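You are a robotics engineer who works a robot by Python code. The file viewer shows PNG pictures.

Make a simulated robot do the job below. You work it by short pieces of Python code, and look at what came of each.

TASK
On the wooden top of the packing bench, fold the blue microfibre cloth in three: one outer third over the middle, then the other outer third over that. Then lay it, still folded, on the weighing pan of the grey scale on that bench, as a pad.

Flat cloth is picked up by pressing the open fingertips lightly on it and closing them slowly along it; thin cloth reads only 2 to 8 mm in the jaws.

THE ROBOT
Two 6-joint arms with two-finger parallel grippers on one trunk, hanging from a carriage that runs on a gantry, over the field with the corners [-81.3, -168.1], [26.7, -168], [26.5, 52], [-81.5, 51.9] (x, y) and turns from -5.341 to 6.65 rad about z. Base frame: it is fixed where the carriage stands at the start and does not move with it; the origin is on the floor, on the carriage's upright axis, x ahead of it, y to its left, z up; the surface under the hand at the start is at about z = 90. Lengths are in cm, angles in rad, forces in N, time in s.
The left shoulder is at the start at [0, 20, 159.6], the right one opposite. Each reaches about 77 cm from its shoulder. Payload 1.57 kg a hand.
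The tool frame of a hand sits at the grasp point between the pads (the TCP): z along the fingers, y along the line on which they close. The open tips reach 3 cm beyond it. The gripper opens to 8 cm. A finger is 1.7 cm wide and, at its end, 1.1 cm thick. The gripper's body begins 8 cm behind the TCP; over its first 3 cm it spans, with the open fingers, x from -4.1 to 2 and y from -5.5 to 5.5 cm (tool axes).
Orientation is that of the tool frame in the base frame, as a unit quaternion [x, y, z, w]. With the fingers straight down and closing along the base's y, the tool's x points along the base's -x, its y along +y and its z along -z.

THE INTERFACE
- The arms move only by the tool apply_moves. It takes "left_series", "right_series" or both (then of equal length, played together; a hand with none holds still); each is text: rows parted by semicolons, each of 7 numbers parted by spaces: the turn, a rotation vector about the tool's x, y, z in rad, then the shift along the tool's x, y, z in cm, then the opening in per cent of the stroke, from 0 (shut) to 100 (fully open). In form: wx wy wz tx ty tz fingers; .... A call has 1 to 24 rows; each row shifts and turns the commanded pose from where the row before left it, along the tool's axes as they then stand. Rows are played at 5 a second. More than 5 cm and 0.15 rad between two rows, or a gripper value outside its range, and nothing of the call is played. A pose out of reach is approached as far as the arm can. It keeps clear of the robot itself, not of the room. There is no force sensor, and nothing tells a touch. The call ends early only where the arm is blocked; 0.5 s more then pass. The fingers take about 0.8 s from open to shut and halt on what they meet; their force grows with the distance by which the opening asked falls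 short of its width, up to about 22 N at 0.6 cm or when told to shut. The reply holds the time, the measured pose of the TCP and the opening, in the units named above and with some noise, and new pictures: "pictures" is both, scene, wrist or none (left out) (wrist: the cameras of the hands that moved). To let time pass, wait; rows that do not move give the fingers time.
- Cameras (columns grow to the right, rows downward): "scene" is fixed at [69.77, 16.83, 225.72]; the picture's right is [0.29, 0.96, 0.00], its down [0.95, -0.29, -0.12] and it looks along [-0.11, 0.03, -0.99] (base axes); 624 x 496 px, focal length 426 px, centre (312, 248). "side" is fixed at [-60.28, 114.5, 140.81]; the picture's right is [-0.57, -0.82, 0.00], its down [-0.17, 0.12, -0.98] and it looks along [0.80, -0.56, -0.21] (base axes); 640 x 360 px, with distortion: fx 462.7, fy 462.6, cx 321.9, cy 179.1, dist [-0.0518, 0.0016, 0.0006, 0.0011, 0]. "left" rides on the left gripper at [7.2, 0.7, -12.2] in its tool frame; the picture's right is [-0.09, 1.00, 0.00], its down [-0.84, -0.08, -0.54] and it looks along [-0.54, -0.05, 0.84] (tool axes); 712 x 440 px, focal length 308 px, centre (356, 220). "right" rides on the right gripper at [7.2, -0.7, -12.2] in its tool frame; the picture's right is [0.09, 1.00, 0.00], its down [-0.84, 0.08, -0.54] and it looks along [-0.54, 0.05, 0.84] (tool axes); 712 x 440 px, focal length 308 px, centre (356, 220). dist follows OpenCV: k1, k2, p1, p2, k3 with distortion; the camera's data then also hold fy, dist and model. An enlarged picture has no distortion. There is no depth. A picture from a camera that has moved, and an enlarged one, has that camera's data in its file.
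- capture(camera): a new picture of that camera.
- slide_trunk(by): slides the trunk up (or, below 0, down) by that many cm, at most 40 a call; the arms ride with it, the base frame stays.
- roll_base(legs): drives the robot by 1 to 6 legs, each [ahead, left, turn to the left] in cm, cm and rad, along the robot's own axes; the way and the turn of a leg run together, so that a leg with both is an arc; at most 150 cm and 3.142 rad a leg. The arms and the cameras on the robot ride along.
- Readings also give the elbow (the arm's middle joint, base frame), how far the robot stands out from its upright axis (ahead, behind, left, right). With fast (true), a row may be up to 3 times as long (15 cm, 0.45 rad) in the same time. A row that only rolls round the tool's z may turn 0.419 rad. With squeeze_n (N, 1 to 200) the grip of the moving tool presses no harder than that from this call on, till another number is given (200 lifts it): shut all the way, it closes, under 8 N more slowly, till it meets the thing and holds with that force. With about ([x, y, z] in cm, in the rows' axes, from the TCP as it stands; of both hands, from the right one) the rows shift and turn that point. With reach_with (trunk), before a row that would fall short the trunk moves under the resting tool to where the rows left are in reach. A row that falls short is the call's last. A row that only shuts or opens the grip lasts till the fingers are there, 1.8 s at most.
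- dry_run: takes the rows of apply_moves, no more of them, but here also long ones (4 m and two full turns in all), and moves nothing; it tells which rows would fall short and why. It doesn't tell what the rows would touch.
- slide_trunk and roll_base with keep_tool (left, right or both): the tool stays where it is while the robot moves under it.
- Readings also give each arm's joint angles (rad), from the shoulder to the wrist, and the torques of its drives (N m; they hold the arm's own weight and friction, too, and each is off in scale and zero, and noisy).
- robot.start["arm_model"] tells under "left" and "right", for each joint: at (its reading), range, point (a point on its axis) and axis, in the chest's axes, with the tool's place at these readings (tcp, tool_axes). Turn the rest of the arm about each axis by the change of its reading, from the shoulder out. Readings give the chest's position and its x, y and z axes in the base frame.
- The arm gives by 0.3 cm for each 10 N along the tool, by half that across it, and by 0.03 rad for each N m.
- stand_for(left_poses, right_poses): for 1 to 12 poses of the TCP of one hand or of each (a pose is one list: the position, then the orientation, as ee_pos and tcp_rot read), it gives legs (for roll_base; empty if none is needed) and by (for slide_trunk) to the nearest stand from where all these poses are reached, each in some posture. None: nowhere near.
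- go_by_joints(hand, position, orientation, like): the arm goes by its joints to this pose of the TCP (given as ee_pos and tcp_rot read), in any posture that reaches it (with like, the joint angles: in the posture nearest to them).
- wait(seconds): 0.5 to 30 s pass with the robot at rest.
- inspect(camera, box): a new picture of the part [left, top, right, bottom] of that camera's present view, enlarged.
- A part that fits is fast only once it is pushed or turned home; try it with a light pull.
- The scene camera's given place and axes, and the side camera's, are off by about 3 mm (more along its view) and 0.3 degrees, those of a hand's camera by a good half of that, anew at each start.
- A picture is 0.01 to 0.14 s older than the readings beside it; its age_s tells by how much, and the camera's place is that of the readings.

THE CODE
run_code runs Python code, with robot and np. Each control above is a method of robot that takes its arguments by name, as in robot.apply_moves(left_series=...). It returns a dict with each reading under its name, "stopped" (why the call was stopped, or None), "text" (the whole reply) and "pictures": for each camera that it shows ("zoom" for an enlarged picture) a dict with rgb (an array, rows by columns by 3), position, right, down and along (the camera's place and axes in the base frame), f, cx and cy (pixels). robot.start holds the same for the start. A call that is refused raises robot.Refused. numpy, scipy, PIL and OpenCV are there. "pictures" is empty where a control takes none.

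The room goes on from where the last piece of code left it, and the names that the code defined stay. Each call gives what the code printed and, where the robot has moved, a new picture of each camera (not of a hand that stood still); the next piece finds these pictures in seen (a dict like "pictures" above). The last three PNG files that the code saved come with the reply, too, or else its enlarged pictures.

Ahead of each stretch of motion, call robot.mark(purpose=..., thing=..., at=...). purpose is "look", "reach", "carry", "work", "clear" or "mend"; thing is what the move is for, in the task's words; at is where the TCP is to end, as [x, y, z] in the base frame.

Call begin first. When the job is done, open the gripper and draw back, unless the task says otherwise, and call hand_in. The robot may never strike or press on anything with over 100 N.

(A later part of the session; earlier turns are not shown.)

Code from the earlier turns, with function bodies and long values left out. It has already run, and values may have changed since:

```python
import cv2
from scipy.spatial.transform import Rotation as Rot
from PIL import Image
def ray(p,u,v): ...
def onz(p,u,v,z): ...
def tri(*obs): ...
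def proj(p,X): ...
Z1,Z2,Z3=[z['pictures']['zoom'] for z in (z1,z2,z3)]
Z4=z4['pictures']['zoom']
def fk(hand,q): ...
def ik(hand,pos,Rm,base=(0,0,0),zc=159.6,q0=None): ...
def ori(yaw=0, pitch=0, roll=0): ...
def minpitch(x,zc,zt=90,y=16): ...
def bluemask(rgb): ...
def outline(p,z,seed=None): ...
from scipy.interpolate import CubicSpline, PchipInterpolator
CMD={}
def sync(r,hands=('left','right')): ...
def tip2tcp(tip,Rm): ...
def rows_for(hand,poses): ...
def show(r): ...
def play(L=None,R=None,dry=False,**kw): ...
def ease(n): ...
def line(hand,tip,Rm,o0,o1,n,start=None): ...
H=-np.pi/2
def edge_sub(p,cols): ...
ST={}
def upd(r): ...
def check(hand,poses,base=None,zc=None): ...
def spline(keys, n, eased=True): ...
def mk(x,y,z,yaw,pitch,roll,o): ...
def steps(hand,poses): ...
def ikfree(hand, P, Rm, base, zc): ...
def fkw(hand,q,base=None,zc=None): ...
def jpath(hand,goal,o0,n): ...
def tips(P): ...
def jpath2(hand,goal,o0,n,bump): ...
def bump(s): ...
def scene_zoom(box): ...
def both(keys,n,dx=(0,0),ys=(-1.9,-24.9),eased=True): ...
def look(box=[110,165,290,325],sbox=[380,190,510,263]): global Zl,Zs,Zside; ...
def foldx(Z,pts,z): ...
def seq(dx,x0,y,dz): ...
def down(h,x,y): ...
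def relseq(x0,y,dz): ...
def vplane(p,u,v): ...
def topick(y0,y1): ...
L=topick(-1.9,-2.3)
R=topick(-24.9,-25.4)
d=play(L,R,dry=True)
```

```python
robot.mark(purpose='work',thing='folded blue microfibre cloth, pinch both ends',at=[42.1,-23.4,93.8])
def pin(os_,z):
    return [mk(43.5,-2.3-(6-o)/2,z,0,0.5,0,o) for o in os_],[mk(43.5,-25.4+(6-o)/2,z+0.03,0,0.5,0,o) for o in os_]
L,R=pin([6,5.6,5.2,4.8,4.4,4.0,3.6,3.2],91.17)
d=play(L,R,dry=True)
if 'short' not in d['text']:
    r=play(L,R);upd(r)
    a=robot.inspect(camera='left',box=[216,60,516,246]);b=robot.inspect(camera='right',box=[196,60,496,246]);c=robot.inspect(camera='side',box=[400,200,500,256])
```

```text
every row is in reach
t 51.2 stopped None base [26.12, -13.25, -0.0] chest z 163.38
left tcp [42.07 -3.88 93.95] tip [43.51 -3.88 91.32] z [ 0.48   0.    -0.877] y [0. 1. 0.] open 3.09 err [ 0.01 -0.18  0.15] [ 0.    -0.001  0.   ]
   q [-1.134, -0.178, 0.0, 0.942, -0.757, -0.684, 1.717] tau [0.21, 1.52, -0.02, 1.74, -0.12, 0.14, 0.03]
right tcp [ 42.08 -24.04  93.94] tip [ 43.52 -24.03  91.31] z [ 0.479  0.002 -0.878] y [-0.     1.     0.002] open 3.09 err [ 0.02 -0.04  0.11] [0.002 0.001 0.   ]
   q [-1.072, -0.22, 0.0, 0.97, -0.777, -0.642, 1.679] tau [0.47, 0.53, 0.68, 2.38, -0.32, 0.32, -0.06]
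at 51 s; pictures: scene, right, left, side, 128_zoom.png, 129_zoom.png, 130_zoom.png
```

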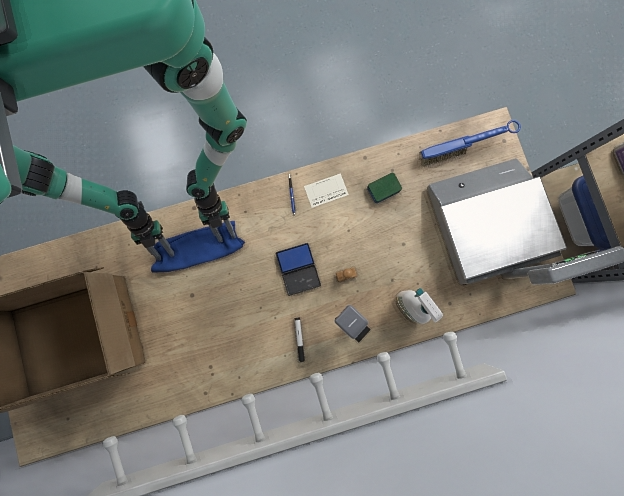

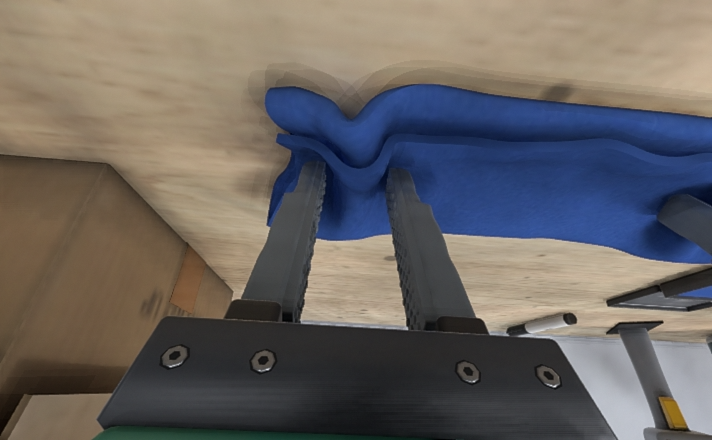

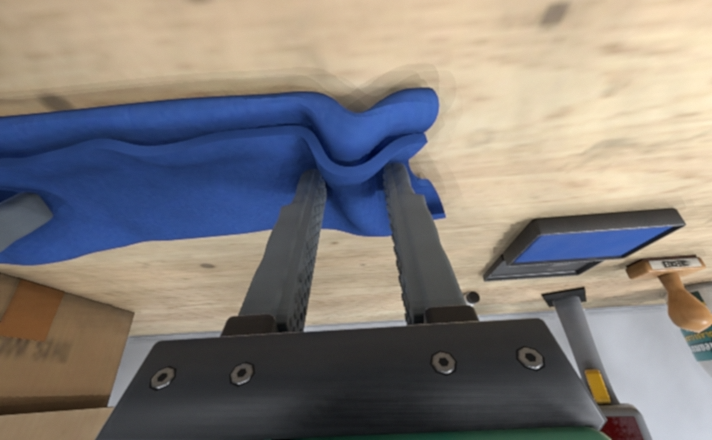

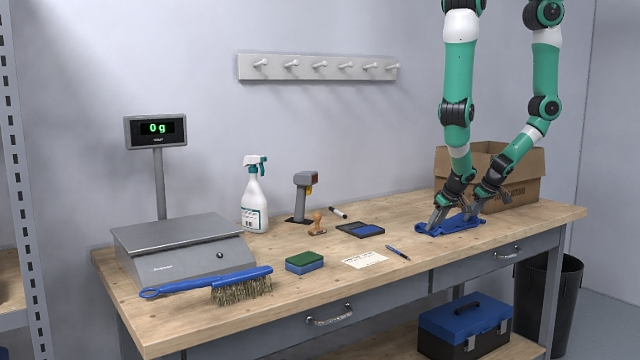

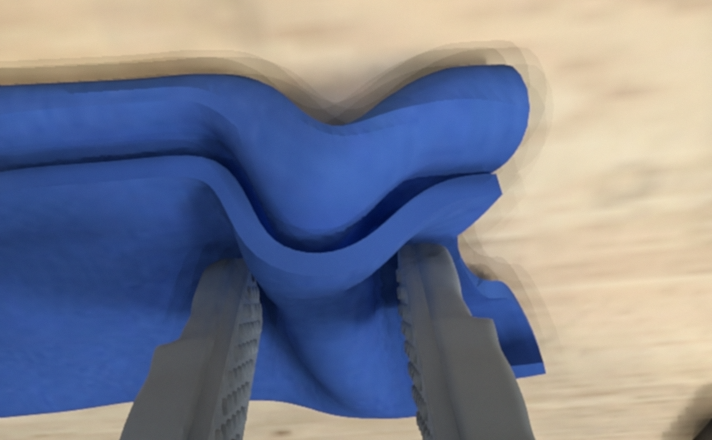

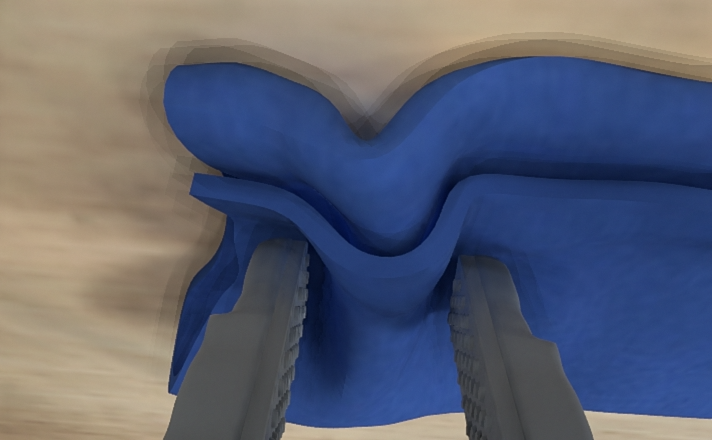

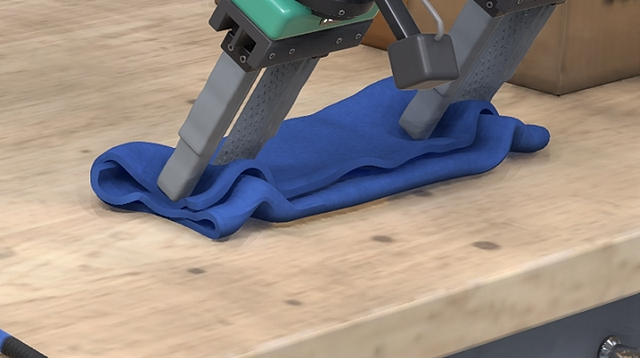

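```python
L,R=pin([2.8,2.4,2.0,1.65],91.15)
L+=[(L[-1][0],L[-1][1],o) for o in (1.2,0.6,0,0)];R+=[(R[-1][0],R[-1][1],o) for o in (1.2,0.6,0,0)]
d=play(L,R,dry=True)
if 'short' not in d['text']:
    r=play(L,R,squeeze_n=15);upd(r)
    a=robot.inspect(camera='left',box=[216,60,516,246]);b=robot.inspect(camera='right',box=[196,60,496,246]);c=robot.inspect(camera='side',box=[400,200,500,256])
```

```text
every row is in reach
t 53.6 stopped None base [26.12, -13.25, -0.0] chest z 163.38
left tcp [42.04 -4.53 93.82] tip [43.49 -4.53 91.2 ] z [ 0.484  0.001 -0.875] y [-0.002  1.    -0.001] open 1.42 err [-0.02 -0.06  0.04] [-0.    -0.005  0.002]
   q [-1.166, -0.159, 0.0, 0.922, -0.761, -0.698, 1.749] tau [0.07, 1.47, 0.17, 1.81, 0.04, 0.29, 0.02]
right tcp [ 42.08 -23.32  93.88] tip [ 43.53 -23.33  91.25] z [ 0.483 -0.004 -0.876] y [ 0.001  1.    -0.004] open 1.37 err [ 0.02 -0.1   0.07] [-0.004 -0.004 -0.001]
   q [-1.108, -0.195, 0.0, 0.949, -0.773, -0.67, 1.707] tau [0.36, 1.44, 0.6, 2.65, -0.2, 0.32, -0.07]
at 54 s; pictures: scene, right, left, side, 134_zoom.png, 135_zoom.png, 136_zoom.png
```

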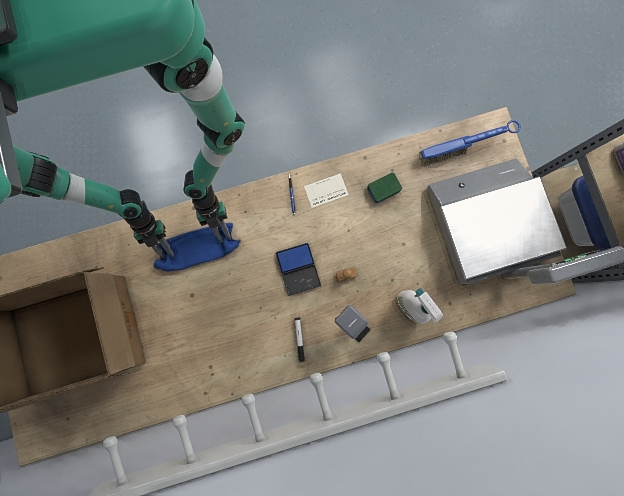

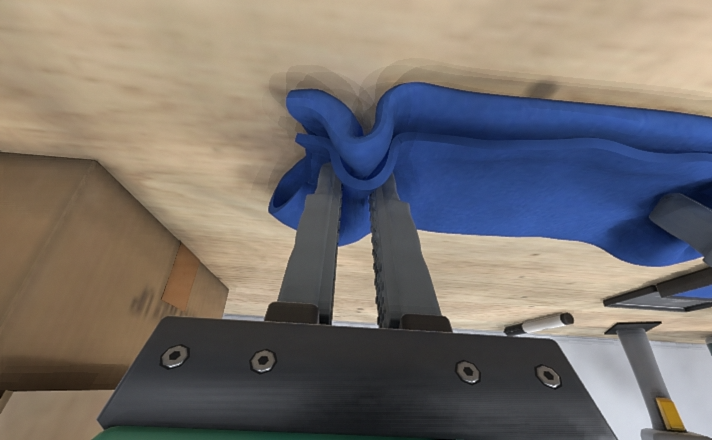

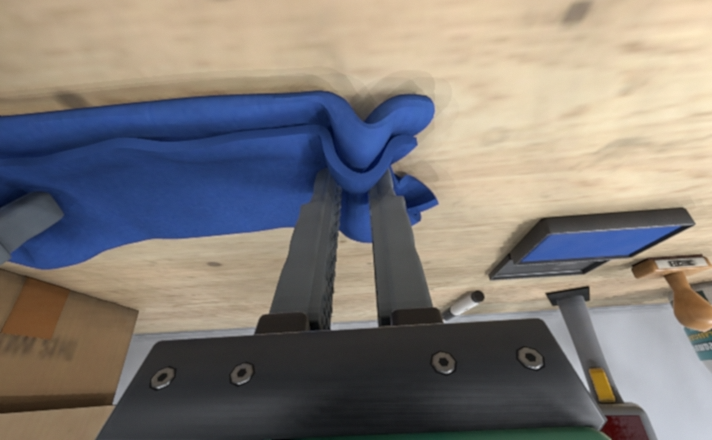

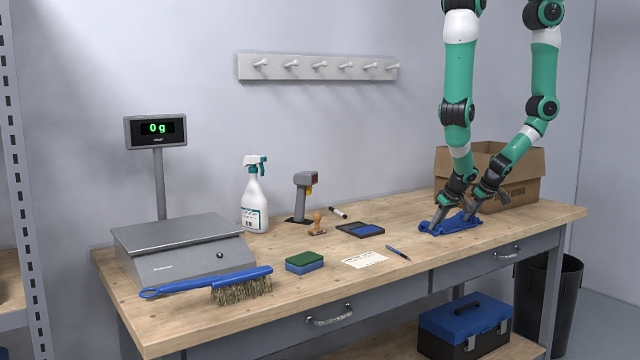

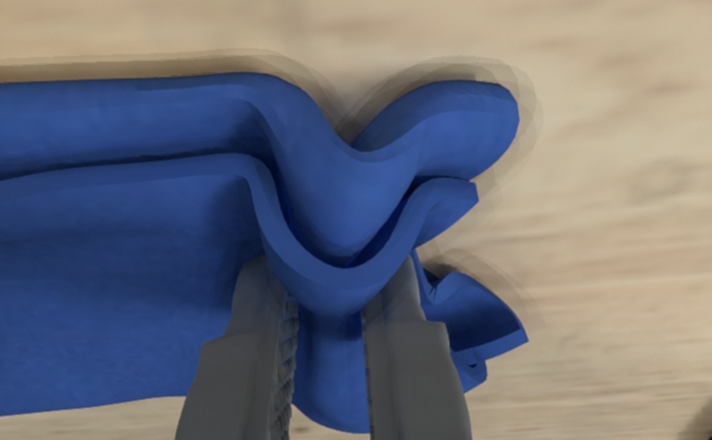

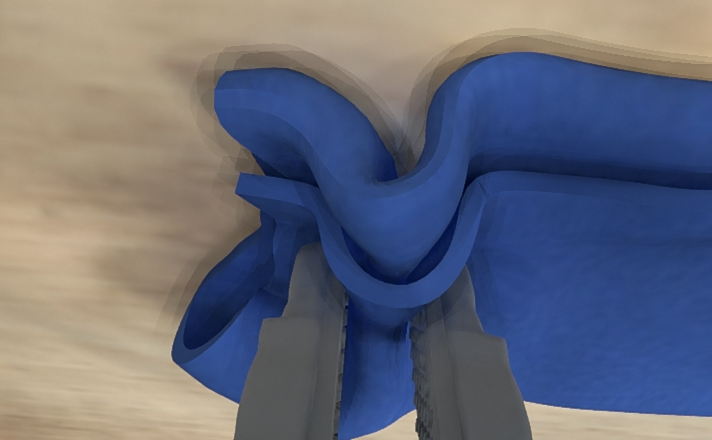

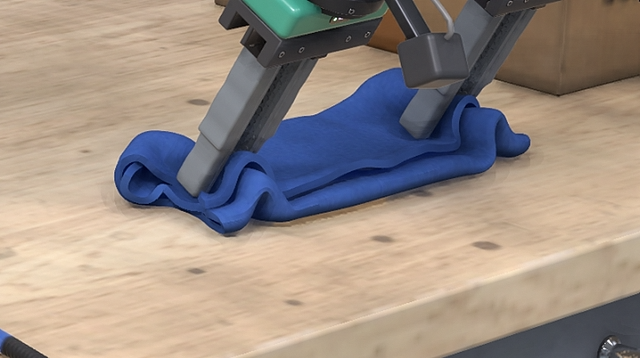

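```python
yl,yr=-4.475,-23.225
L=spline([[43.5,yl,91.15,0,.5,0,0],[43.7,yl,94,0,.52,0,0],[45.5,yl,100,0,.6,0,0],[50,yl,105.5,0,.68,0,0]],16)
R=spline([[43.5,yr,91.18,0,.5,0,0],[43.7,yr,94,0,.52,0.01,0],[45.5,yr,100,0,.6,0.08,0],[50,yr,105.5,0,.68,0.15,0]],16)
check('left',L[::3]);check('right',R[::3]);print(steps('left',L))
d=play(L,R,dry=True)
if 'short' not in d['text']:
    robot.mark(purpose='carry',thing='folded blue microfibre cloth, to the weighing pan',at=[48.1,-23.6,107.8])
    r=play(L,R);upd(r)
    a=robot.inspect(camera='side',box=[360,140,500,250]);Zs=scene_zoom([120,185,280,325])
```

```text
left
[[ 0.   -1.14 -0.18  0.97 -0.74 -0.71  1.69]
 [ 0.   -1.16 -0.26  1.19 -0.67 -0.82  1.6 ]
 [ 0.   -1.17 -0.34  1.4  -0.66 -0.94  1.53]
 [ 0.44 -1.09 -0.39  1.57 -0.67 -0.96  1.42]
 [ 0.55 -1.   -0.41  1.67 -0.66 -0.96  1.29]
 [ 0.47 -0.93 -0.4   1.72 -0.65 -0.96  1.2 ]]
right
[[ 0.   -1.1  -0.21  1.   -0.74 -0.69  1.66]
 [ 0.   -1.11 -0.3   1.22 -0.68 -0.78  1.57]
 [ 0.   -1.08 -0.39  1.44 -0.67 -0.82  1.5 ]
 [ 0.   -0.98 -0.46  1.6  -0.65 -0.81  1.39]
 [ 0.   -0.84 -0.48  1.71 -0.59 -0.77  1.22]
 [ 0.   -0.73 -0.48  1.76 -0.52 -0.73  1.07]]
[1.245 0.018]
left hand would fall short: row 9, 11 (row 9: joint 5 at its end (1 is at the shoulder); short by 1.3 cm and 0.017 rad; another posture of the arm reaches the last pose; with reach_with the robot looks for a place from which the rows are in reach)
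at 54 s; pictures: scene, side
```

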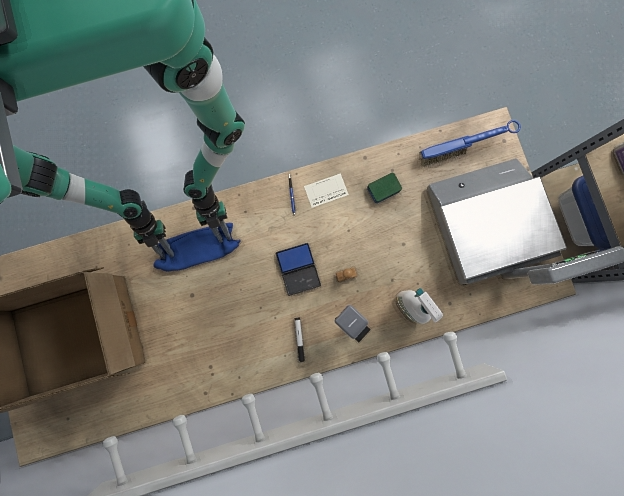

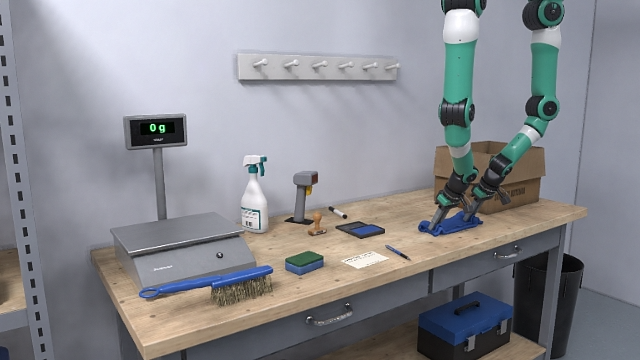

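```python
ks=[(43.5,0,91.15,.5,0),(43.7,0.1,94,.52,0.01),(47,2.2,99.8,.6,.1),(54,6,105.3,.68,.18)]
L=spline([[x,yl+dy,z,0,p,0,0] for x,dy,z,p,ro in ks],18)
R=spline([[x,yr+dy,z,0,p,ro,0] for x,dy,z,p,ro in ks],18)
check('left',L[2::3]);check('right',R[2::3]);print(steps('left',L))
d=play(L,R,dry=True)
if 'short' not in d['text']:
    robot.mark(purpose='carry',thing='folded blue microfibre cloth, to the weighing pan',at=[52.1,-17.6,107.6])
    r=play(L,R);upd(r)
    a=robot.inspect(camera='side',box=[340,130,480,240]);Zs=scene_zoom([140,200,300,340])
```

```text
left
[[ 0.   -1.15 -0.24  1.12 -0.69 -0.79  1.63]
 [ 0.   -1.11 -0.32  1.33 -0.66 -0.87  1.52]
 [ 0.   -0.95 -0.39  1.51 -0.65 -0.85  1.33]
 [ 0.   -0.74 -0.43  1.63 -0.6  -0.8   1.08]
 [ 0.   -0.54 -0.43  1.7  -0.49 -0.74  0.82]
 [ 0.   -0.41 -0.41  1.73 -0.39 -0.72  0.63]]
right
[[ 0.   -1.11 -0.27  1.15 -0.7  -0.75  1.6 ]
 [ 0.   -1.09 -0.34  1.34 -0.66 -0.81  1.52]
 [ 0.   -1.   -0.37  1.49 -0.64 -0.81  1.41]
 [ 0.   -0.92 -0.36  1.58 -0.6  -0.8   1.3 ]
 [ 0.   -0.85 -0.32  1.62 -0.55 -0.8   1.2 ]
 [ 0.   -0.81 -0.27  1.62 -0.52 -0.81  1.13]]
[1.39  0.017]
every row is in reach
t 57.7 stopped None base [26.12, -13.25, -0.0] chest z 163.37
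left tcp [ 51.96   1.36 108.1 ] tip [ 53.84   1.36 105.76] z [ 0.626  0.001 -0.779] y [-0.002  1.    -0.001] open 1.35 err [-0.15 -0.17  0.47] [-0.001  0.003  0.002]
   q [-0.443, -0.415, 0.0, 1.745, -0.41, -0.744, 0.668] tau [0.6, 1.19, 0.05, 4.23, -0.29, 0.44, -0.05]
right tcp [ 52.   -17.66 107.57] tip [ 53.89 -17.25 105.28] z [ 0.63   0.137 -0.765] y [-0.001  0.985  0.175] open 1.29 err [-0.11 -0.02 -0.03] [-0.004 -0.002  0.001]
   q [-0.817, -0.281, 0.0, 1.623, -0.531, -0.805, 1.143] tau [0.95, 2.29, 0.67, 6.24, -0.65, 0.91, -0.03]
at 58 s; pictures: scene, right, left, side, 142_zoom.png, 143_zoom.png
```

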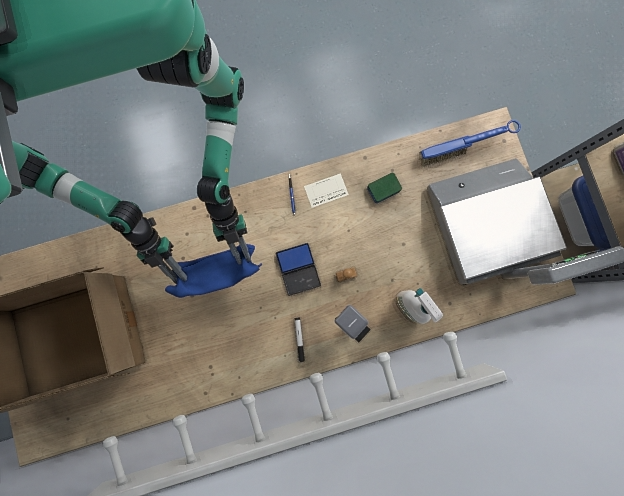

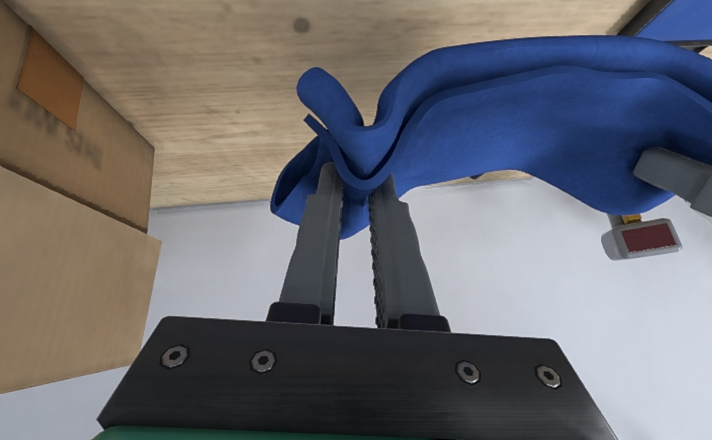

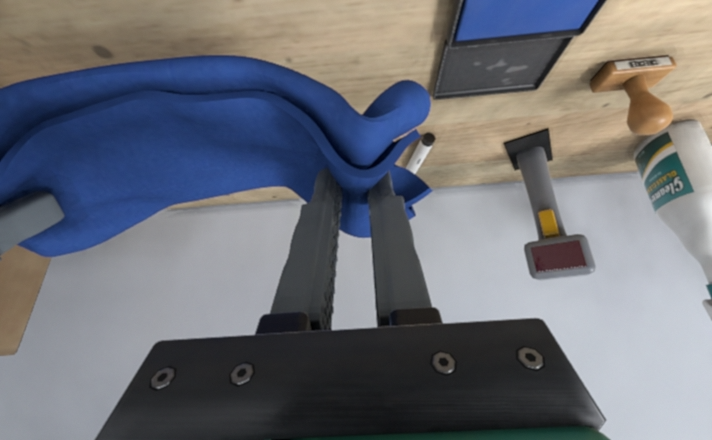

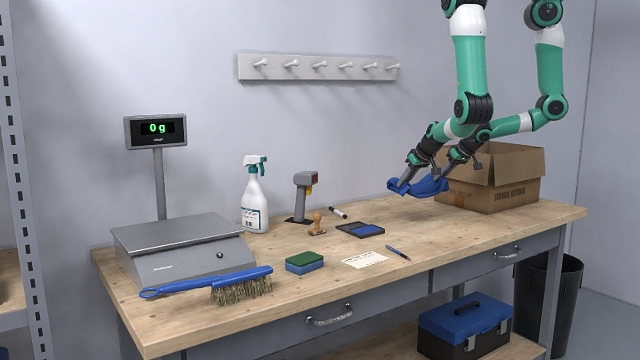

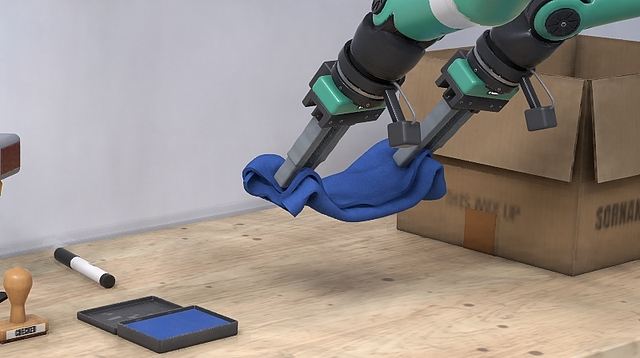

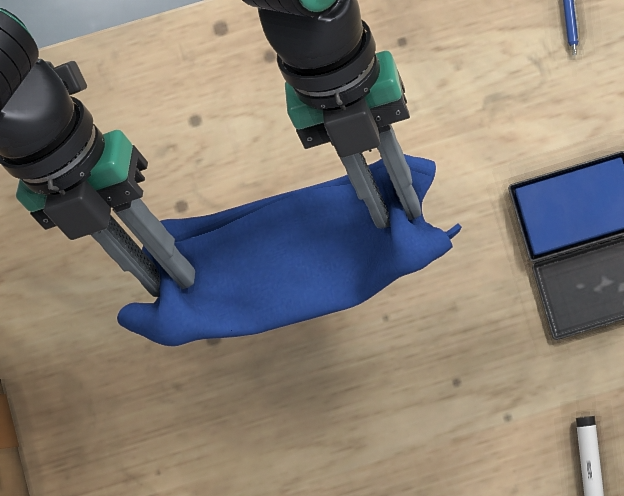

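```python
Za=a['pictures']['zoom'];print('lowest',tri((Za,355,221),(seen['left'],200,55)), 'button',tri((Z2,176,152),(Z4,411,191)))
robot.mark(purpose='carry',thing='folded blue microfibre cloth, to the weighing pan',at=[52.3,55.1,107.6])
r=robot.roll_base(legs=[[-1.6,48.2,0],[4.15,16.3,0.3]]);sync(r);upd(r);show(r)
pl=robot.capture(camera='left');Zs=scene_zoom([380,110,600,310]);a=robot.inspect(camera='side',box=[90,150,330,285])
```

```text
lowest (array([50.67, -5.82, 99.9 ]), [0.43, 0.43]) button (array([49.29, 71.58, 96.09]), [0.04, 0.04])
t 61.8 stopped None base [26.31, 52.35, 0.291] chest z 163.47
left tcp [ 46.66  73.16 107.94] tip [ 48.46  73.7  105.6 ] z [ 0.601  0.18  -0.779] y [-0.287  0.958 -0.001] open 1.33 err [0. 0. 0.] [0. 0. 0.]
   q [-0.443, -0.415, 0.0, 1.744, -0.41, -0.742, 0.665] tau [0.53, 0.89, -0.06, 4.01, -0.17, 0.52, 0.01]
right tcp [ 52.16  54.98 107.56] tip [ 53.86  55.92 105.27] z [ 0.565  0.312 -0.763] y [-0.283  0.943  0.176] open 1.29 err [0. 0. 0.] [0. 0. 0.]
   q [-0.817, -0.283, 0.0, 1.621, -0.531, -0.805, 1.147] tau [0.49, 2.21, 0.56, 6.73, -0.68, 0.63, -0.14]
at 63 s; pictures: scene, right, left, side, 147_zoom.png, 148_zoom.png
```

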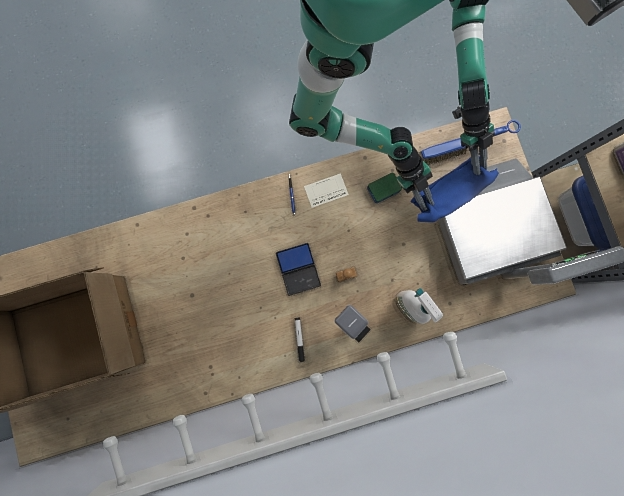

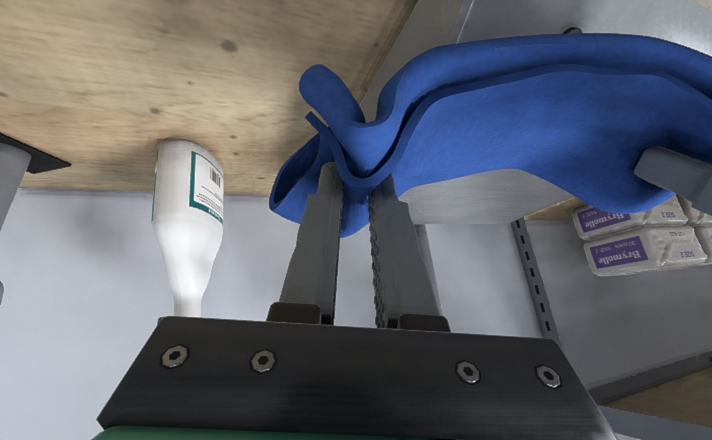

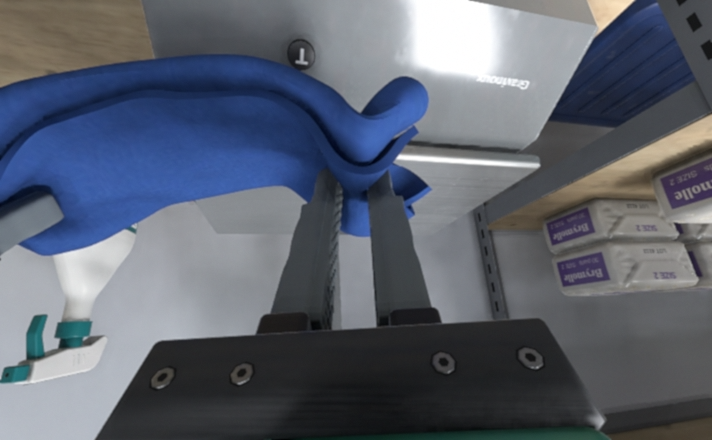

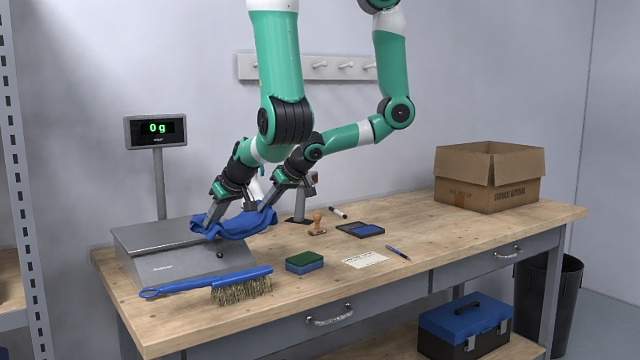

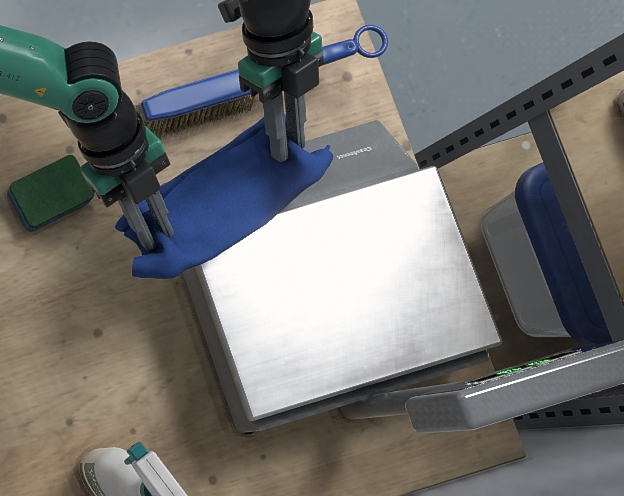

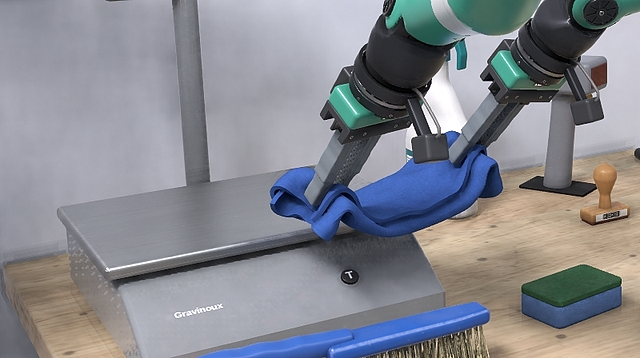

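```python
print('pan corner by left cam',onz(seen['left'],540,160,99.75),onz(seen['left'],410,143,99.3))
def ori2(yawW,pitch,roll): return Rot.from_euler('z',yawW).as_matrix()@ori(0,pitch,roll)
def pair(keys,n):
    # cx,cy,z,yawW,pitch,rollR,half,rollL
    K=np.array(keys,float);w=np.array([1,1,1,15,20,20,1,20]);d=np.r_[0,np.cumsum(np.linalg.norm(np.diff(K,axis=0)*w,axis=1))];f=PchipInterpolator(d/d[-1],K)
    L=[];R=[]
    for s in ease(n):
        cx,cy,z,yw,p,rr,hf,rl=f(s);e=np.array([-np.sin(yw),np.cos(yw),0])*hf;c=np.array([cx,cy,z])
        Rl=ori2(yw,p,rl);Rr=ori2(yw,p,rr);L.append((tip2tcp(c+e,Rl),Rl,0));R.append((tip2tcp(c-e,Rr),Rr,0))
    return L,R
L,R=pair([(51.16,64.8,105.43,.291,.68,.18,9.3,0),(52.3,66,107.2,.27,.71,.2,9.4,0),(58.5,72,107.6,.12,.72,.27,9.5,0),(65.3,77.6,106.6,0,.7,.3,9.5,0)],16)
check('left',L[::3]);check('right',R[::3]);print(steps('left',L),steps('right',R))
for zc in (161.5,161,160.5):
  for p,rr in((.55,.3),(.55,.2),(.55,.15),(.6,.15),(.6,.1)):
    print(zc,p,rr,[np.round(ikfree(h,*mk(65.3,77.6+sg*dy,z,0,p,ro,0)[:2],ST['base'],zc) or [9,9],2)[:2].tolist() for z,dy in((104,9.5),(101.2,9.5),(101.2,12)) for h,sg,ro in(('left',1,0),('right',-1,rr))])
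d=play(L,R,dry=True)
```

```text
pan corner by left cam [54.2124726  92.53970961 99.75      ] [53.81243719 79.76198842 99.3       ]
left
[[ 0.   -0.45 -0.42  1.76 -0.42 -0.74  0.66]
 [ 0.   -0.26 -0.39  1.78 -0.22 -0.7   0.34]
 [ 0.   -0.01 -0.26  1.69  0.11 -0.72 -0.17]
 [ 0.    0.13 -0.08  1.52  0.31 -0.78 -0.48]
 [ 0.    0.19  0.1   1.31  0.41 -0.79 -0.65]
 [ 0.    0.21  0.23  1.11  0.47 -0.76 -0.75]]
right
[[ 0.   -0.81 -0.3   1.66 -0.53 -0.82  1.14]
 [ 0.   -0.81 -0.25  1.66 -0.54 -0.85  1.18]
 [ 0.   -0.81 -0.12  1.54 -0.58 -0.87  1.28]
 [ 0.   -0.79  0.03  1.37 -0.62 -0.87  1.38]
 [ 0.   -0.77  0.18  1.15 -0.65 -0.82  1.47]
 [ 0.   -0.76  0.3   0.96 -0.69 -0.77  1.54]]
[1.955 0.03 ] [1.46  0.033]
161.5 0.55 0.3 [[1.04, -0.89], [1.0, -0.81], [0.81, -0.73], [0.74, -0.64], [0.69, -0.7], [0.91, -0.68]]
161.5 0.55 0.2 [[1.04, -0.89], [0.91, -0.88], [0.81, -0.73], [0.6, -0.7], [0.69, -0.7], [0.83, -0.77]]
161.5 0.55 0.15 [[1.04, -0.89], [0.84, -0.91], [0.81, -0.73], [0.48, -0.7], [0.69, -0.7], [0.77, -0.8]]
161.5 0.6 0.15 [[1.06, -0.84], [0.82, -0.89], [0.83, -0.68], [0.41, -0.67], [0.71, -0.66], [0.74, -0.78]]
161.5 0.6 0.1 [[1.06, -0.84], [0.75, -0.91], [0.83, -0.68], [9, 9], [0.71, -0.66], [0.66, -0.8]]
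161 0.55 0.3 [[1.08, -0.91], [1.03, -0.83], [0.86, -0.76], [0.8, -0.67], [0.75, -0.74], [0.96, -0.71]]
161 0.55 0.2 [[1.08, -0.91], [0.94, -0.91], [0.86, -0.76], [0.67, -0.74], [0.75, -0.74], [0.88, -0.8]]
161 0.55 0.15 [[1.08, -0.91], [0.89, -0.94], [0.86, -0.76], [0.57, -0.75], [0.75, -0.74], [0.82, -0.83]]
161 0.6 0.15 [[1.09, -0.86], [0.87, -0.92], [0.88, -0.71], [0.53, -0.73], [0.77, -0.7], [0.8, -0.81]]
161 0.6 0.1 [[1.09, -0.86], [0.8, -0.94], [0.88, -0.71], [9, 9], [0.77, -0.7], [0.72, -0.83]]
160.5 0.55 0.3 [[1.11, -0.94], [1.07, -0.86], [0.91, -0.79], [0.85, -0.71], [0.8, -0.77], [1.0, -0.74]]
160.5 0.55 0.2 [[1.11, -0.94], [0.98, -0.93], [0.91, -0.79], [0.73, -0.77], [0.8, -0.77], [0.92, -0.82]]
160.5 0.55 0.15 [[1.11, -0.94], [0.93, -0.97], [0.91, -0.79], [0.65, -0.79], [0.8, -0.77], [0.87, -0.86]]
160.5 0.6 0.15 [[1.13, -0.89], [0.91, -0.94], [0.92, -0.74], [0.62, -0.77], [0.82, -0.73], [0.85, -0.84]]
160.5 0.6 0.1 [[1.13, -0.89], [0.84, -0.97], [0.92, -0.74], [0.48, -0.77], [0.82, -0.73], [0.78, -0.86]]
every row is in reach
at 66 s; pictures: scene, side
```

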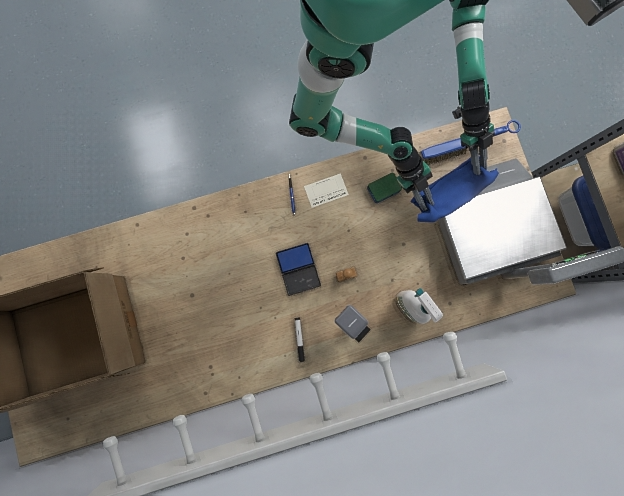

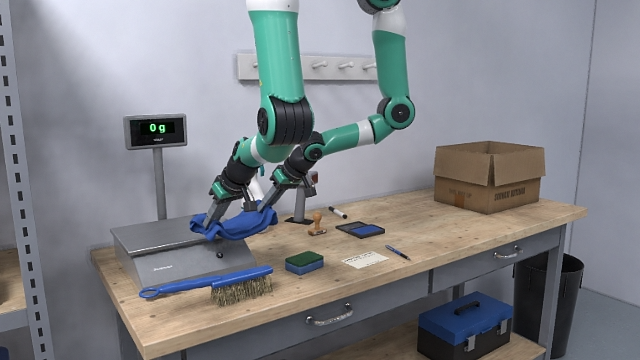

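```python
L,R=pair([(51.16,64.8,105.43,.291,.68,.18,9.3,0),(52.3,66,107.2,.27,.71,.2,9.4,0),(58.5,72,107.6,.12,.71,.25,9.5,0),(65.5,77.55,106.6,0,.64,.22,9.5,0)],16)
d=play(L,R,dry=True)
if 'short' not in d['text']:
    robot.mark(purpose='carry',thing='folded blue microfibre cloth, onto the weighing pan',at=[63.9,67.8,103.7])
    r=play(L,R);upd(r)
    Zs=scene_zoom([420,140,600,310]);a=robot.inspect(camera='side',box=[90,160,290,272])
```

```text
every row is in reach
t 70.2 stopped None base [26.31, 52.4, 0.291] chest z 163.47
left tcp [ 63.58  87.22 108.98] tip [ 65.37  87.23 106.57] z [ 0.596  0.003 -0.803] y [-0.004  1.     0.001] open 1.34 err [-0.13  0.17 -0.03] [0.001 0.002 0.004]
   q [0.204, 0.276, 0.0, 1.089, 0.393, -0.826, -0.679] tau [0.02, 8.59, 0.11, 3.75, 0.16, 0.41, -0.11]
right tcp [ 63.66  67.57 109.1 ] tip [ 65.46  68.12 106.76] z [ 0.599  0.183 -0.78 ] y [-0.007  0.975  0.224] open 1.29 err [-0.05  0.05  0.15] [ 0.006 -0.004  0.007]
   q [-0.74, 0.367, 0.0, 0.927, -0.59, -0.85, 1.396] tau [1.03, 7.17, 0.51, 5.88, -0.54, 0.4, -0.08]
at 70 s; pictures: scene, right, left, side, 154_zoom.png, 155_zoom.png
```

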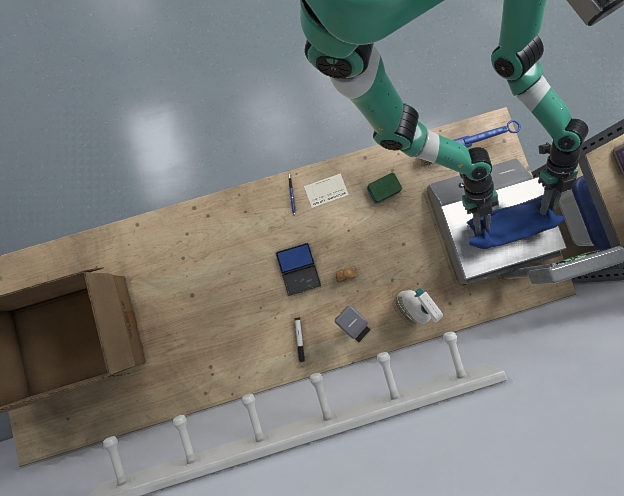

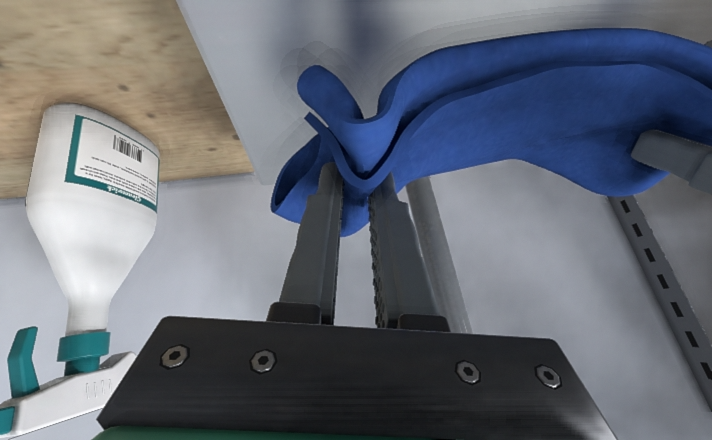

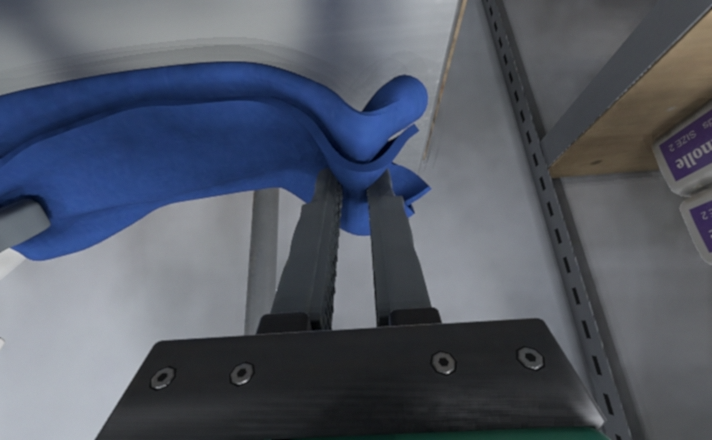

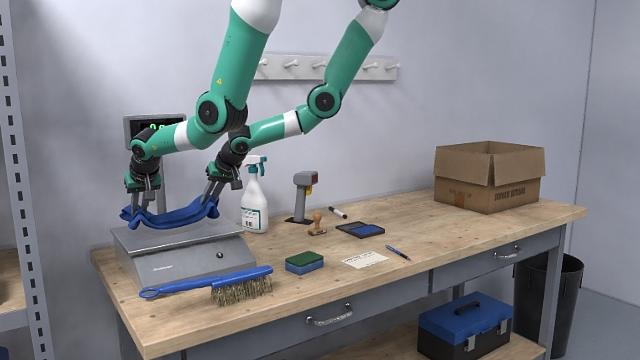

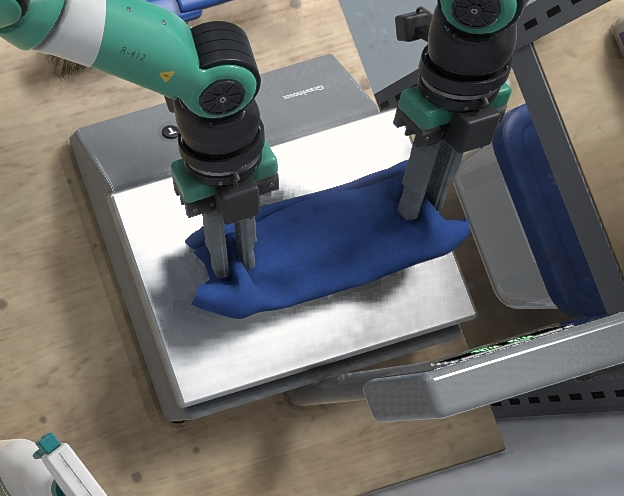

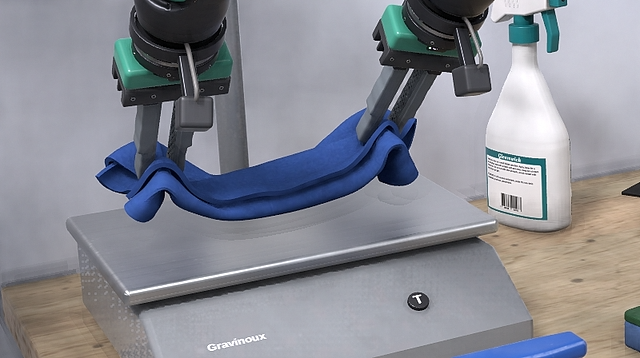

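```python
print('left edge',foldx(seen['left'],[(462,2),(424,158)],99.75),'right edge',foldx(seen['right'],[(178,2),(255,178)],99.75))
def kk(h,x,y,z,p,ro,zc): 
    k=ikfree(h,*mk(x,y,z,0,p,ro,0)[:2],ST['base'],zc);return None if k is None else np.round(k[:2],2).tolist()
for zc in (160.3,159.8,159.3):
  for p,rr in((.5,.12),(.55,.12),(.55,.06),(.55,.0)):
    print(zc,p,rr,[kk(h,66.5,77.55+sg*dy,101.1,p,ro,zc) for dy in(9.4,12) for h,sg,ro in(('left',1,0),('right',-1,rr))])
```

```text
left edge [[61.04, 92.92], [74.98, 92.98]] right edge [[60.62, 61.09], [76.68, 60.8]]
160.3 0.5 0.12 [[0.8, -0.8], [0.49, -0.76], [0.67, -0.76], [0.79, -0.87]]
160.3 0.55 0.12 [[0.83, -0.76], [0.48, -0.75], [0.71, -0.73], [0.78, -0.85]]
160.3 0.55 0.06 [[0.83, -0.76], None, [0.71, -0.73], [0.67, -0.87]]
160.3 0.55 0.0 [[0.83, -0.76], None, [0.71, -0.73], [0.51, -0.86]]
159.8 0.5 0.12 [[0.84, -0.83], [0.58, -0.82], [0.73, -0.8], [0.83, -0.9]]
159.8 0.55 0.12 [[0.88, -0.79], [0.57, -0.8], [0.76, -0.76], [0.83, -0.88]]
159.8 0.55 0.06 [[0.88, -0.79], None, [0.76, -0.76], [0.73, -0.9]]
159.8 0.55 0.0 [[0.88, -0.79], None, [0.76, -0.76], [0.6, -0.91]]
159.3 0.5 0.12 [[0.89, -0.86], [0.65, -0.86], [0.78, -0.83], [0.88, -0.93]]
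159.3 0.55 0.12 [[0.92, -0.82], [0.64, -0.84], [0.81, -0.8], [0.87, -0.91]]
159.3 0.55 0.06 [[0.92, -0.82], [0.47, -0.82], [0.81, -0.8], [0.79, -0.93]]
159.3 0.55 0.0 [[0.92, -0.82], None, [0.81, -0.8], [0.66, -0.95]]
at 70 s; pictures: none, as the robot has not moved
```

```python
robot.mark(purpose='carry',thing='folded blue microfibre cloth, onto the weighing pan',at=[65.0,67.5,103.8])
z0=ST['r']['left_ee_pos'][2]
r=robot.slide_trunk(by=-3.4);upd(r)
for h in CMD: CMD[h]=(CMD[h][0]+[0,0,-3.4],CMD[h][1])
show(r)
L,R=pair([(65.5,77.55,103.2,0,.64,.22,9.5,0),(66.1,77.45,102.2,0,.58,.16,9.4,0),(66.5,77.35,101.45,0,.54,.12,9.35,0)],7)
d=play(L,R,dry=True)
if 'short' not in d['text']:
    r=play(L,R);upd(r)
    Zs=scene_zoom([420,140,600,310]);a=robot.inspect(camera='side',box=[100,180,260,270])
```

```text
t 71.3 stopped None base [26.31, 52.4, 0.291] chest z 160.1
left tcp [ 63.51  87.12 105.67] tip [ 65.3   87.12 103.26] z [ 0.596  0.001 -0.803] y [-0.004  1.    -0.001] open 1.34 err [-0.2   0.07  0.06] [-0.001  0.002  0.004]
   q [0.204, 0.278, 0.0, 1.08, 0.394, -0.82, -0.682] tau [0.01, 8.58, -0.07, 3.81, 0.32, 0.49, -0.09]
right tcp [ 63.65  67.63 105.73] tip [ 65.45  68.16 103.39] z [ 0.6    0.177 -0.78 ] y [0.001 0.975 0.222] open 1.29 err [-0.06  0.11  0.18] [ 0.004 -0.003 -0.002]
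   q [-0.742, 0.372, 0.0, 0.911, -0.6, -0.846, 1.414] tau [0.63, 7.22, 0.62, 5.78, -0.67, 0.54, 0.05]
every row is in reach
t 73.2 stopped None base [26.31, 52.4, 0.291] chest z 159.87
left tcp [ 64.78  87.01 104.32] tip [ 66.33  87.02 101.75] z [ 0.518  0.002 -0.855] y [-0.001  1.     0.002] open 1.33 err [-0.18  0.31  0.3 ] [ 0.002 -0.005  0.001]
   q [0.161, 0.391, 0.0, 0.906, 0.311, -0.824, -0.609] tau [-1.1, 6.56, -0.02, 1.68, -0.03, -0.15, 0.01]
right tcp [ 65.04  68.06 104.42] tip [ 66.59  68.37 101.87] z [ 0.517  0.102 -0.85 ] y [0.002 0.993 0.121] open 1.29 err [0.08 0.37 0.42] [ 0.001 -0.003 -0.002]
   q [-0.702, 0.574, 0.0, 0.571, -0.545, -0.815, 1.34] tau [0.51, 5.36, 0.66, 1.89, 0.26, 0.19, -0.07]
at 73 s; pictures: scene, right, left, side, 160_zoom.png, 161_zoom.png
```

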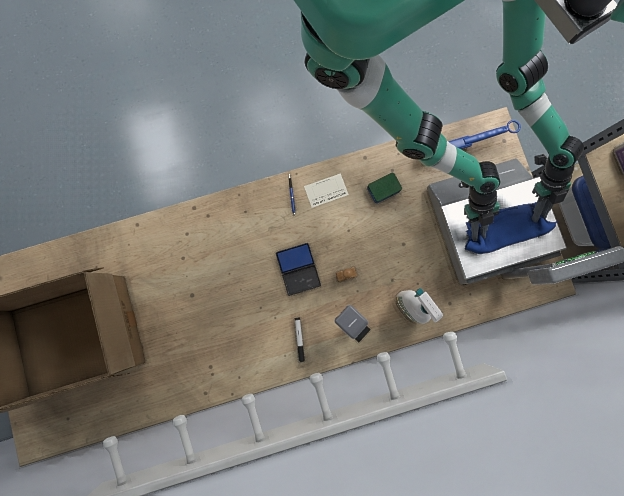

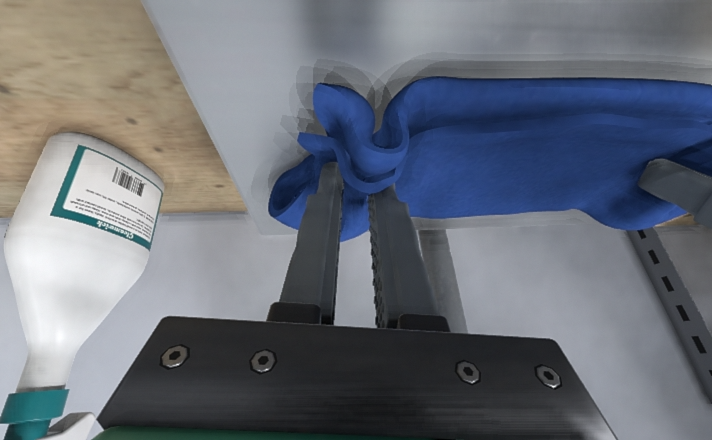

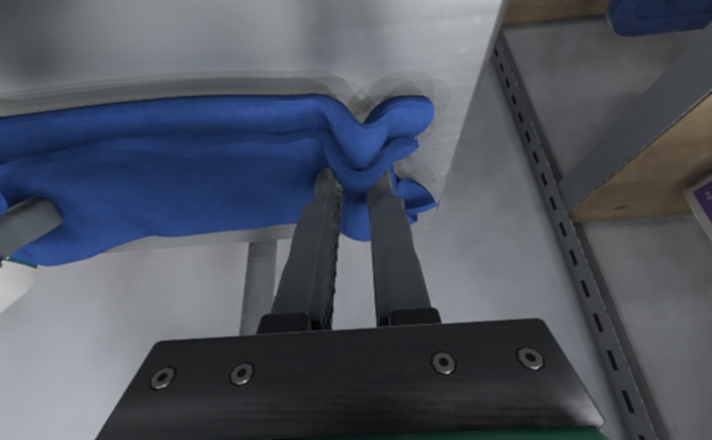

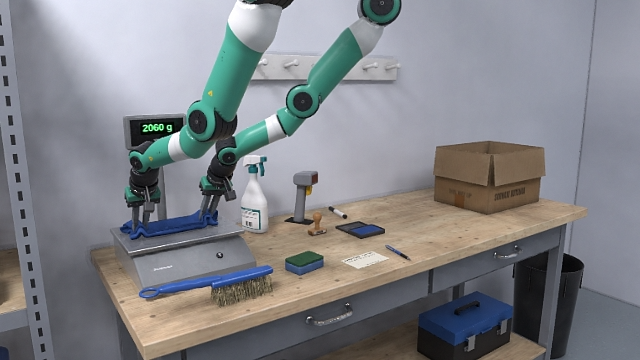

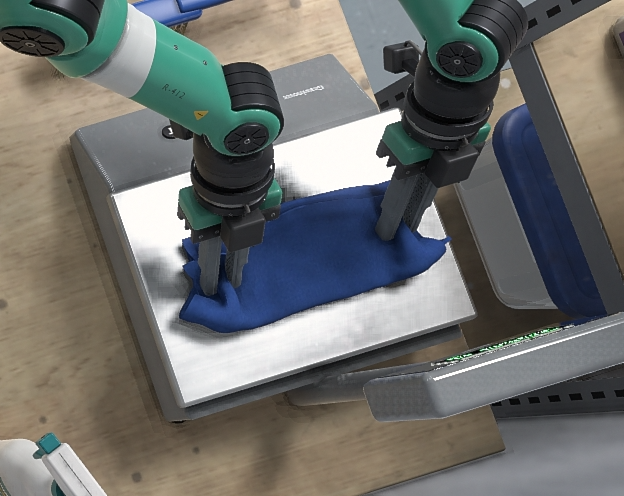

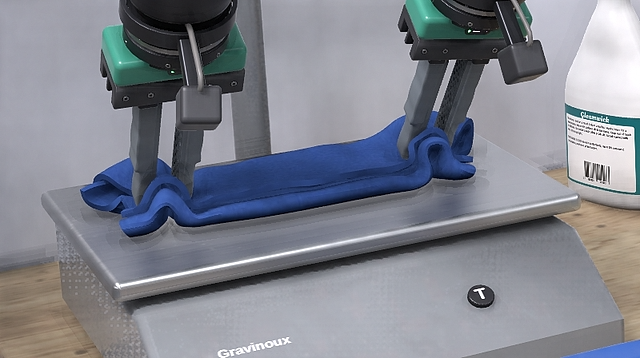

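```python
img=Zs['rgb'].copy();img=cv2.resize(img,None,fx=2,fy=2,interpolation=cv2.INTER_CUBIC)
for h in('left','right'):
    P=np.array(r[h+'_ee_pos']);Rm=Rot.from_quat(r[h+'_tcp_rot']).as_matrix();o=r[h+'_opening']
    for sg in(-1,1):
        for yy in (o/2,o/2+1.1):
            a_=proj(Zs,P+Rm@[-0.85,sg*yy,3])*2;b_=proj(Zs,P+Rm@[-0.85,sg*yy,-3])*2
            cv2.line(img,tuple(a_.astype(int)),tuple(b_.astype(int)),(255,255,0),1)
for X in ([54.33,61.9,99.85],[54.33,93.31,99.85],[77,93.39,99.8],[76.96,61.84,99.8]): cv2.circle(img,tuple((proj(Zs,X)*2).astype(int)),4,(255,0,0),1)
Image.fromarray(img[180:860,180:1000]).save('ov.png')
print(foldx(Zs,[(183,243),(182,318),(400,183),(447,240)],100.8))
```

```text
[[61.41, 67.07], [68.65, 64.43], [61.93, 90.41], [68.87, 92.92]]
at 73 s; pictures: ov.png
```

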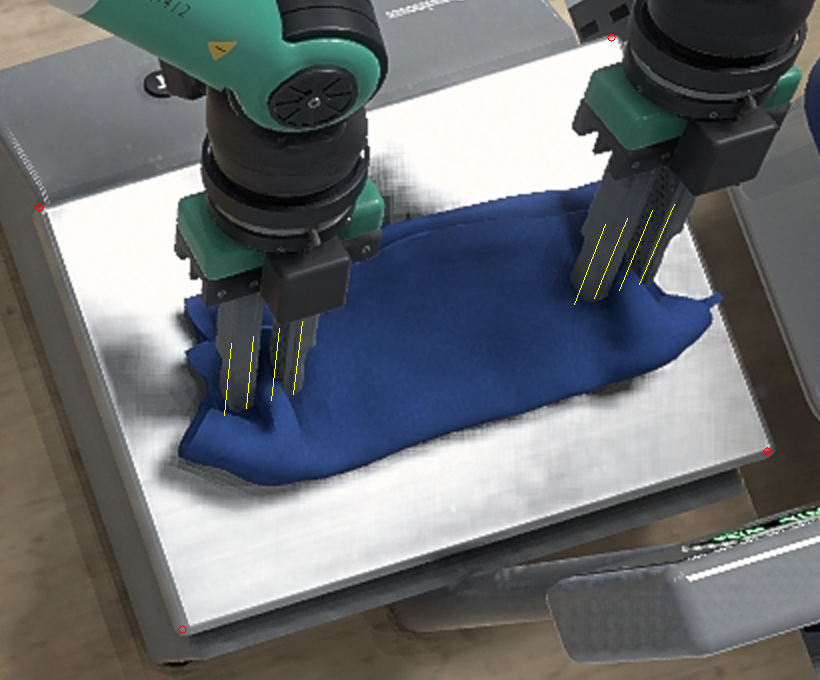

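```python
robot.mark(purpose='work',thing='folded blue microfibre cloth, spread its ends flat on the pan',at=[65.0,65.6,104.0])
def spread(os_,z):
    L=[mk(66.5,86.72+(o-1.33)/2,z,0,0.54,0,o) for o in os_]
    R=[mk(66.5,68.05-(o-1.3)/2,z+0.03,0,0.54,float(np.interp(o,[1.3,2.5,3.7,5,6.2],[0.12,0.1,0.075,0.045,0.03])),o) for o in os_]
    return L,R
L,R=spread([1.7,2.1,2.5,2.9,3.3,3.7],101.45)
print([np.round(ikfree('right',P,Rm,ST['base'],ST['zc']) or [9,9,9],2)[:2].tolist() for P,Rm,o in R])
d=play(L,R,dry=True)
def look2():
    global Zs,Zside
    Zs=scene_zoom([425,160,585,300]);Zside=robot.inspect(camera='side',box=[100,180,260,270])['pictures']['zoom']
if 'short' not in d['text']:
    r=play(L,R);upd(r);look2()
```

```text
[[0.64, -0.84], [0.65, -0.85], [0.66, -0.86], [0.66, -0.87], [0.67, -0.87], [0.67, -0.88]]
every row is in reach
t 74.9 stopped None base [26.31, 52.4, 0.291] chest z 159.85
left tcp [ 65.04  87.99 104.33] tip [ 66.6   87.98 101.77] z [ 0.52  -0.002 -0.854] y [ 0.002  1.    -0.001] open 3.77 err [0.08 0.08 0.31] [-0.001 -0.007 -0.002]
   q [0.187, 0.419, 0.0, 0.852, 0.34, -0.806, -0.656] tau [1.12, 6.77, 0.09, 1.5, -0.44, -0.05, -0.01]
right tcp [ 65.    67.01 104.43] tip [ 66.56  67.21 101.88] z [ 0.52   0.065 -0.851] y [0.001 0.997 0.077] open 3.58 err [0.04 0.35 0.38] [ 0.002 -0.007 -0.002]
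   q [-0.7, 0.543, 0.0, 0.634, -0.545, -0.876, 1.304] tau [1.68, 4.78, 0.6, 2.57, 0.05, -0.75, -0.12]
at 75 s; pictures: scene, right, left, side, 165_zoom.png, 166_zoom.png
```

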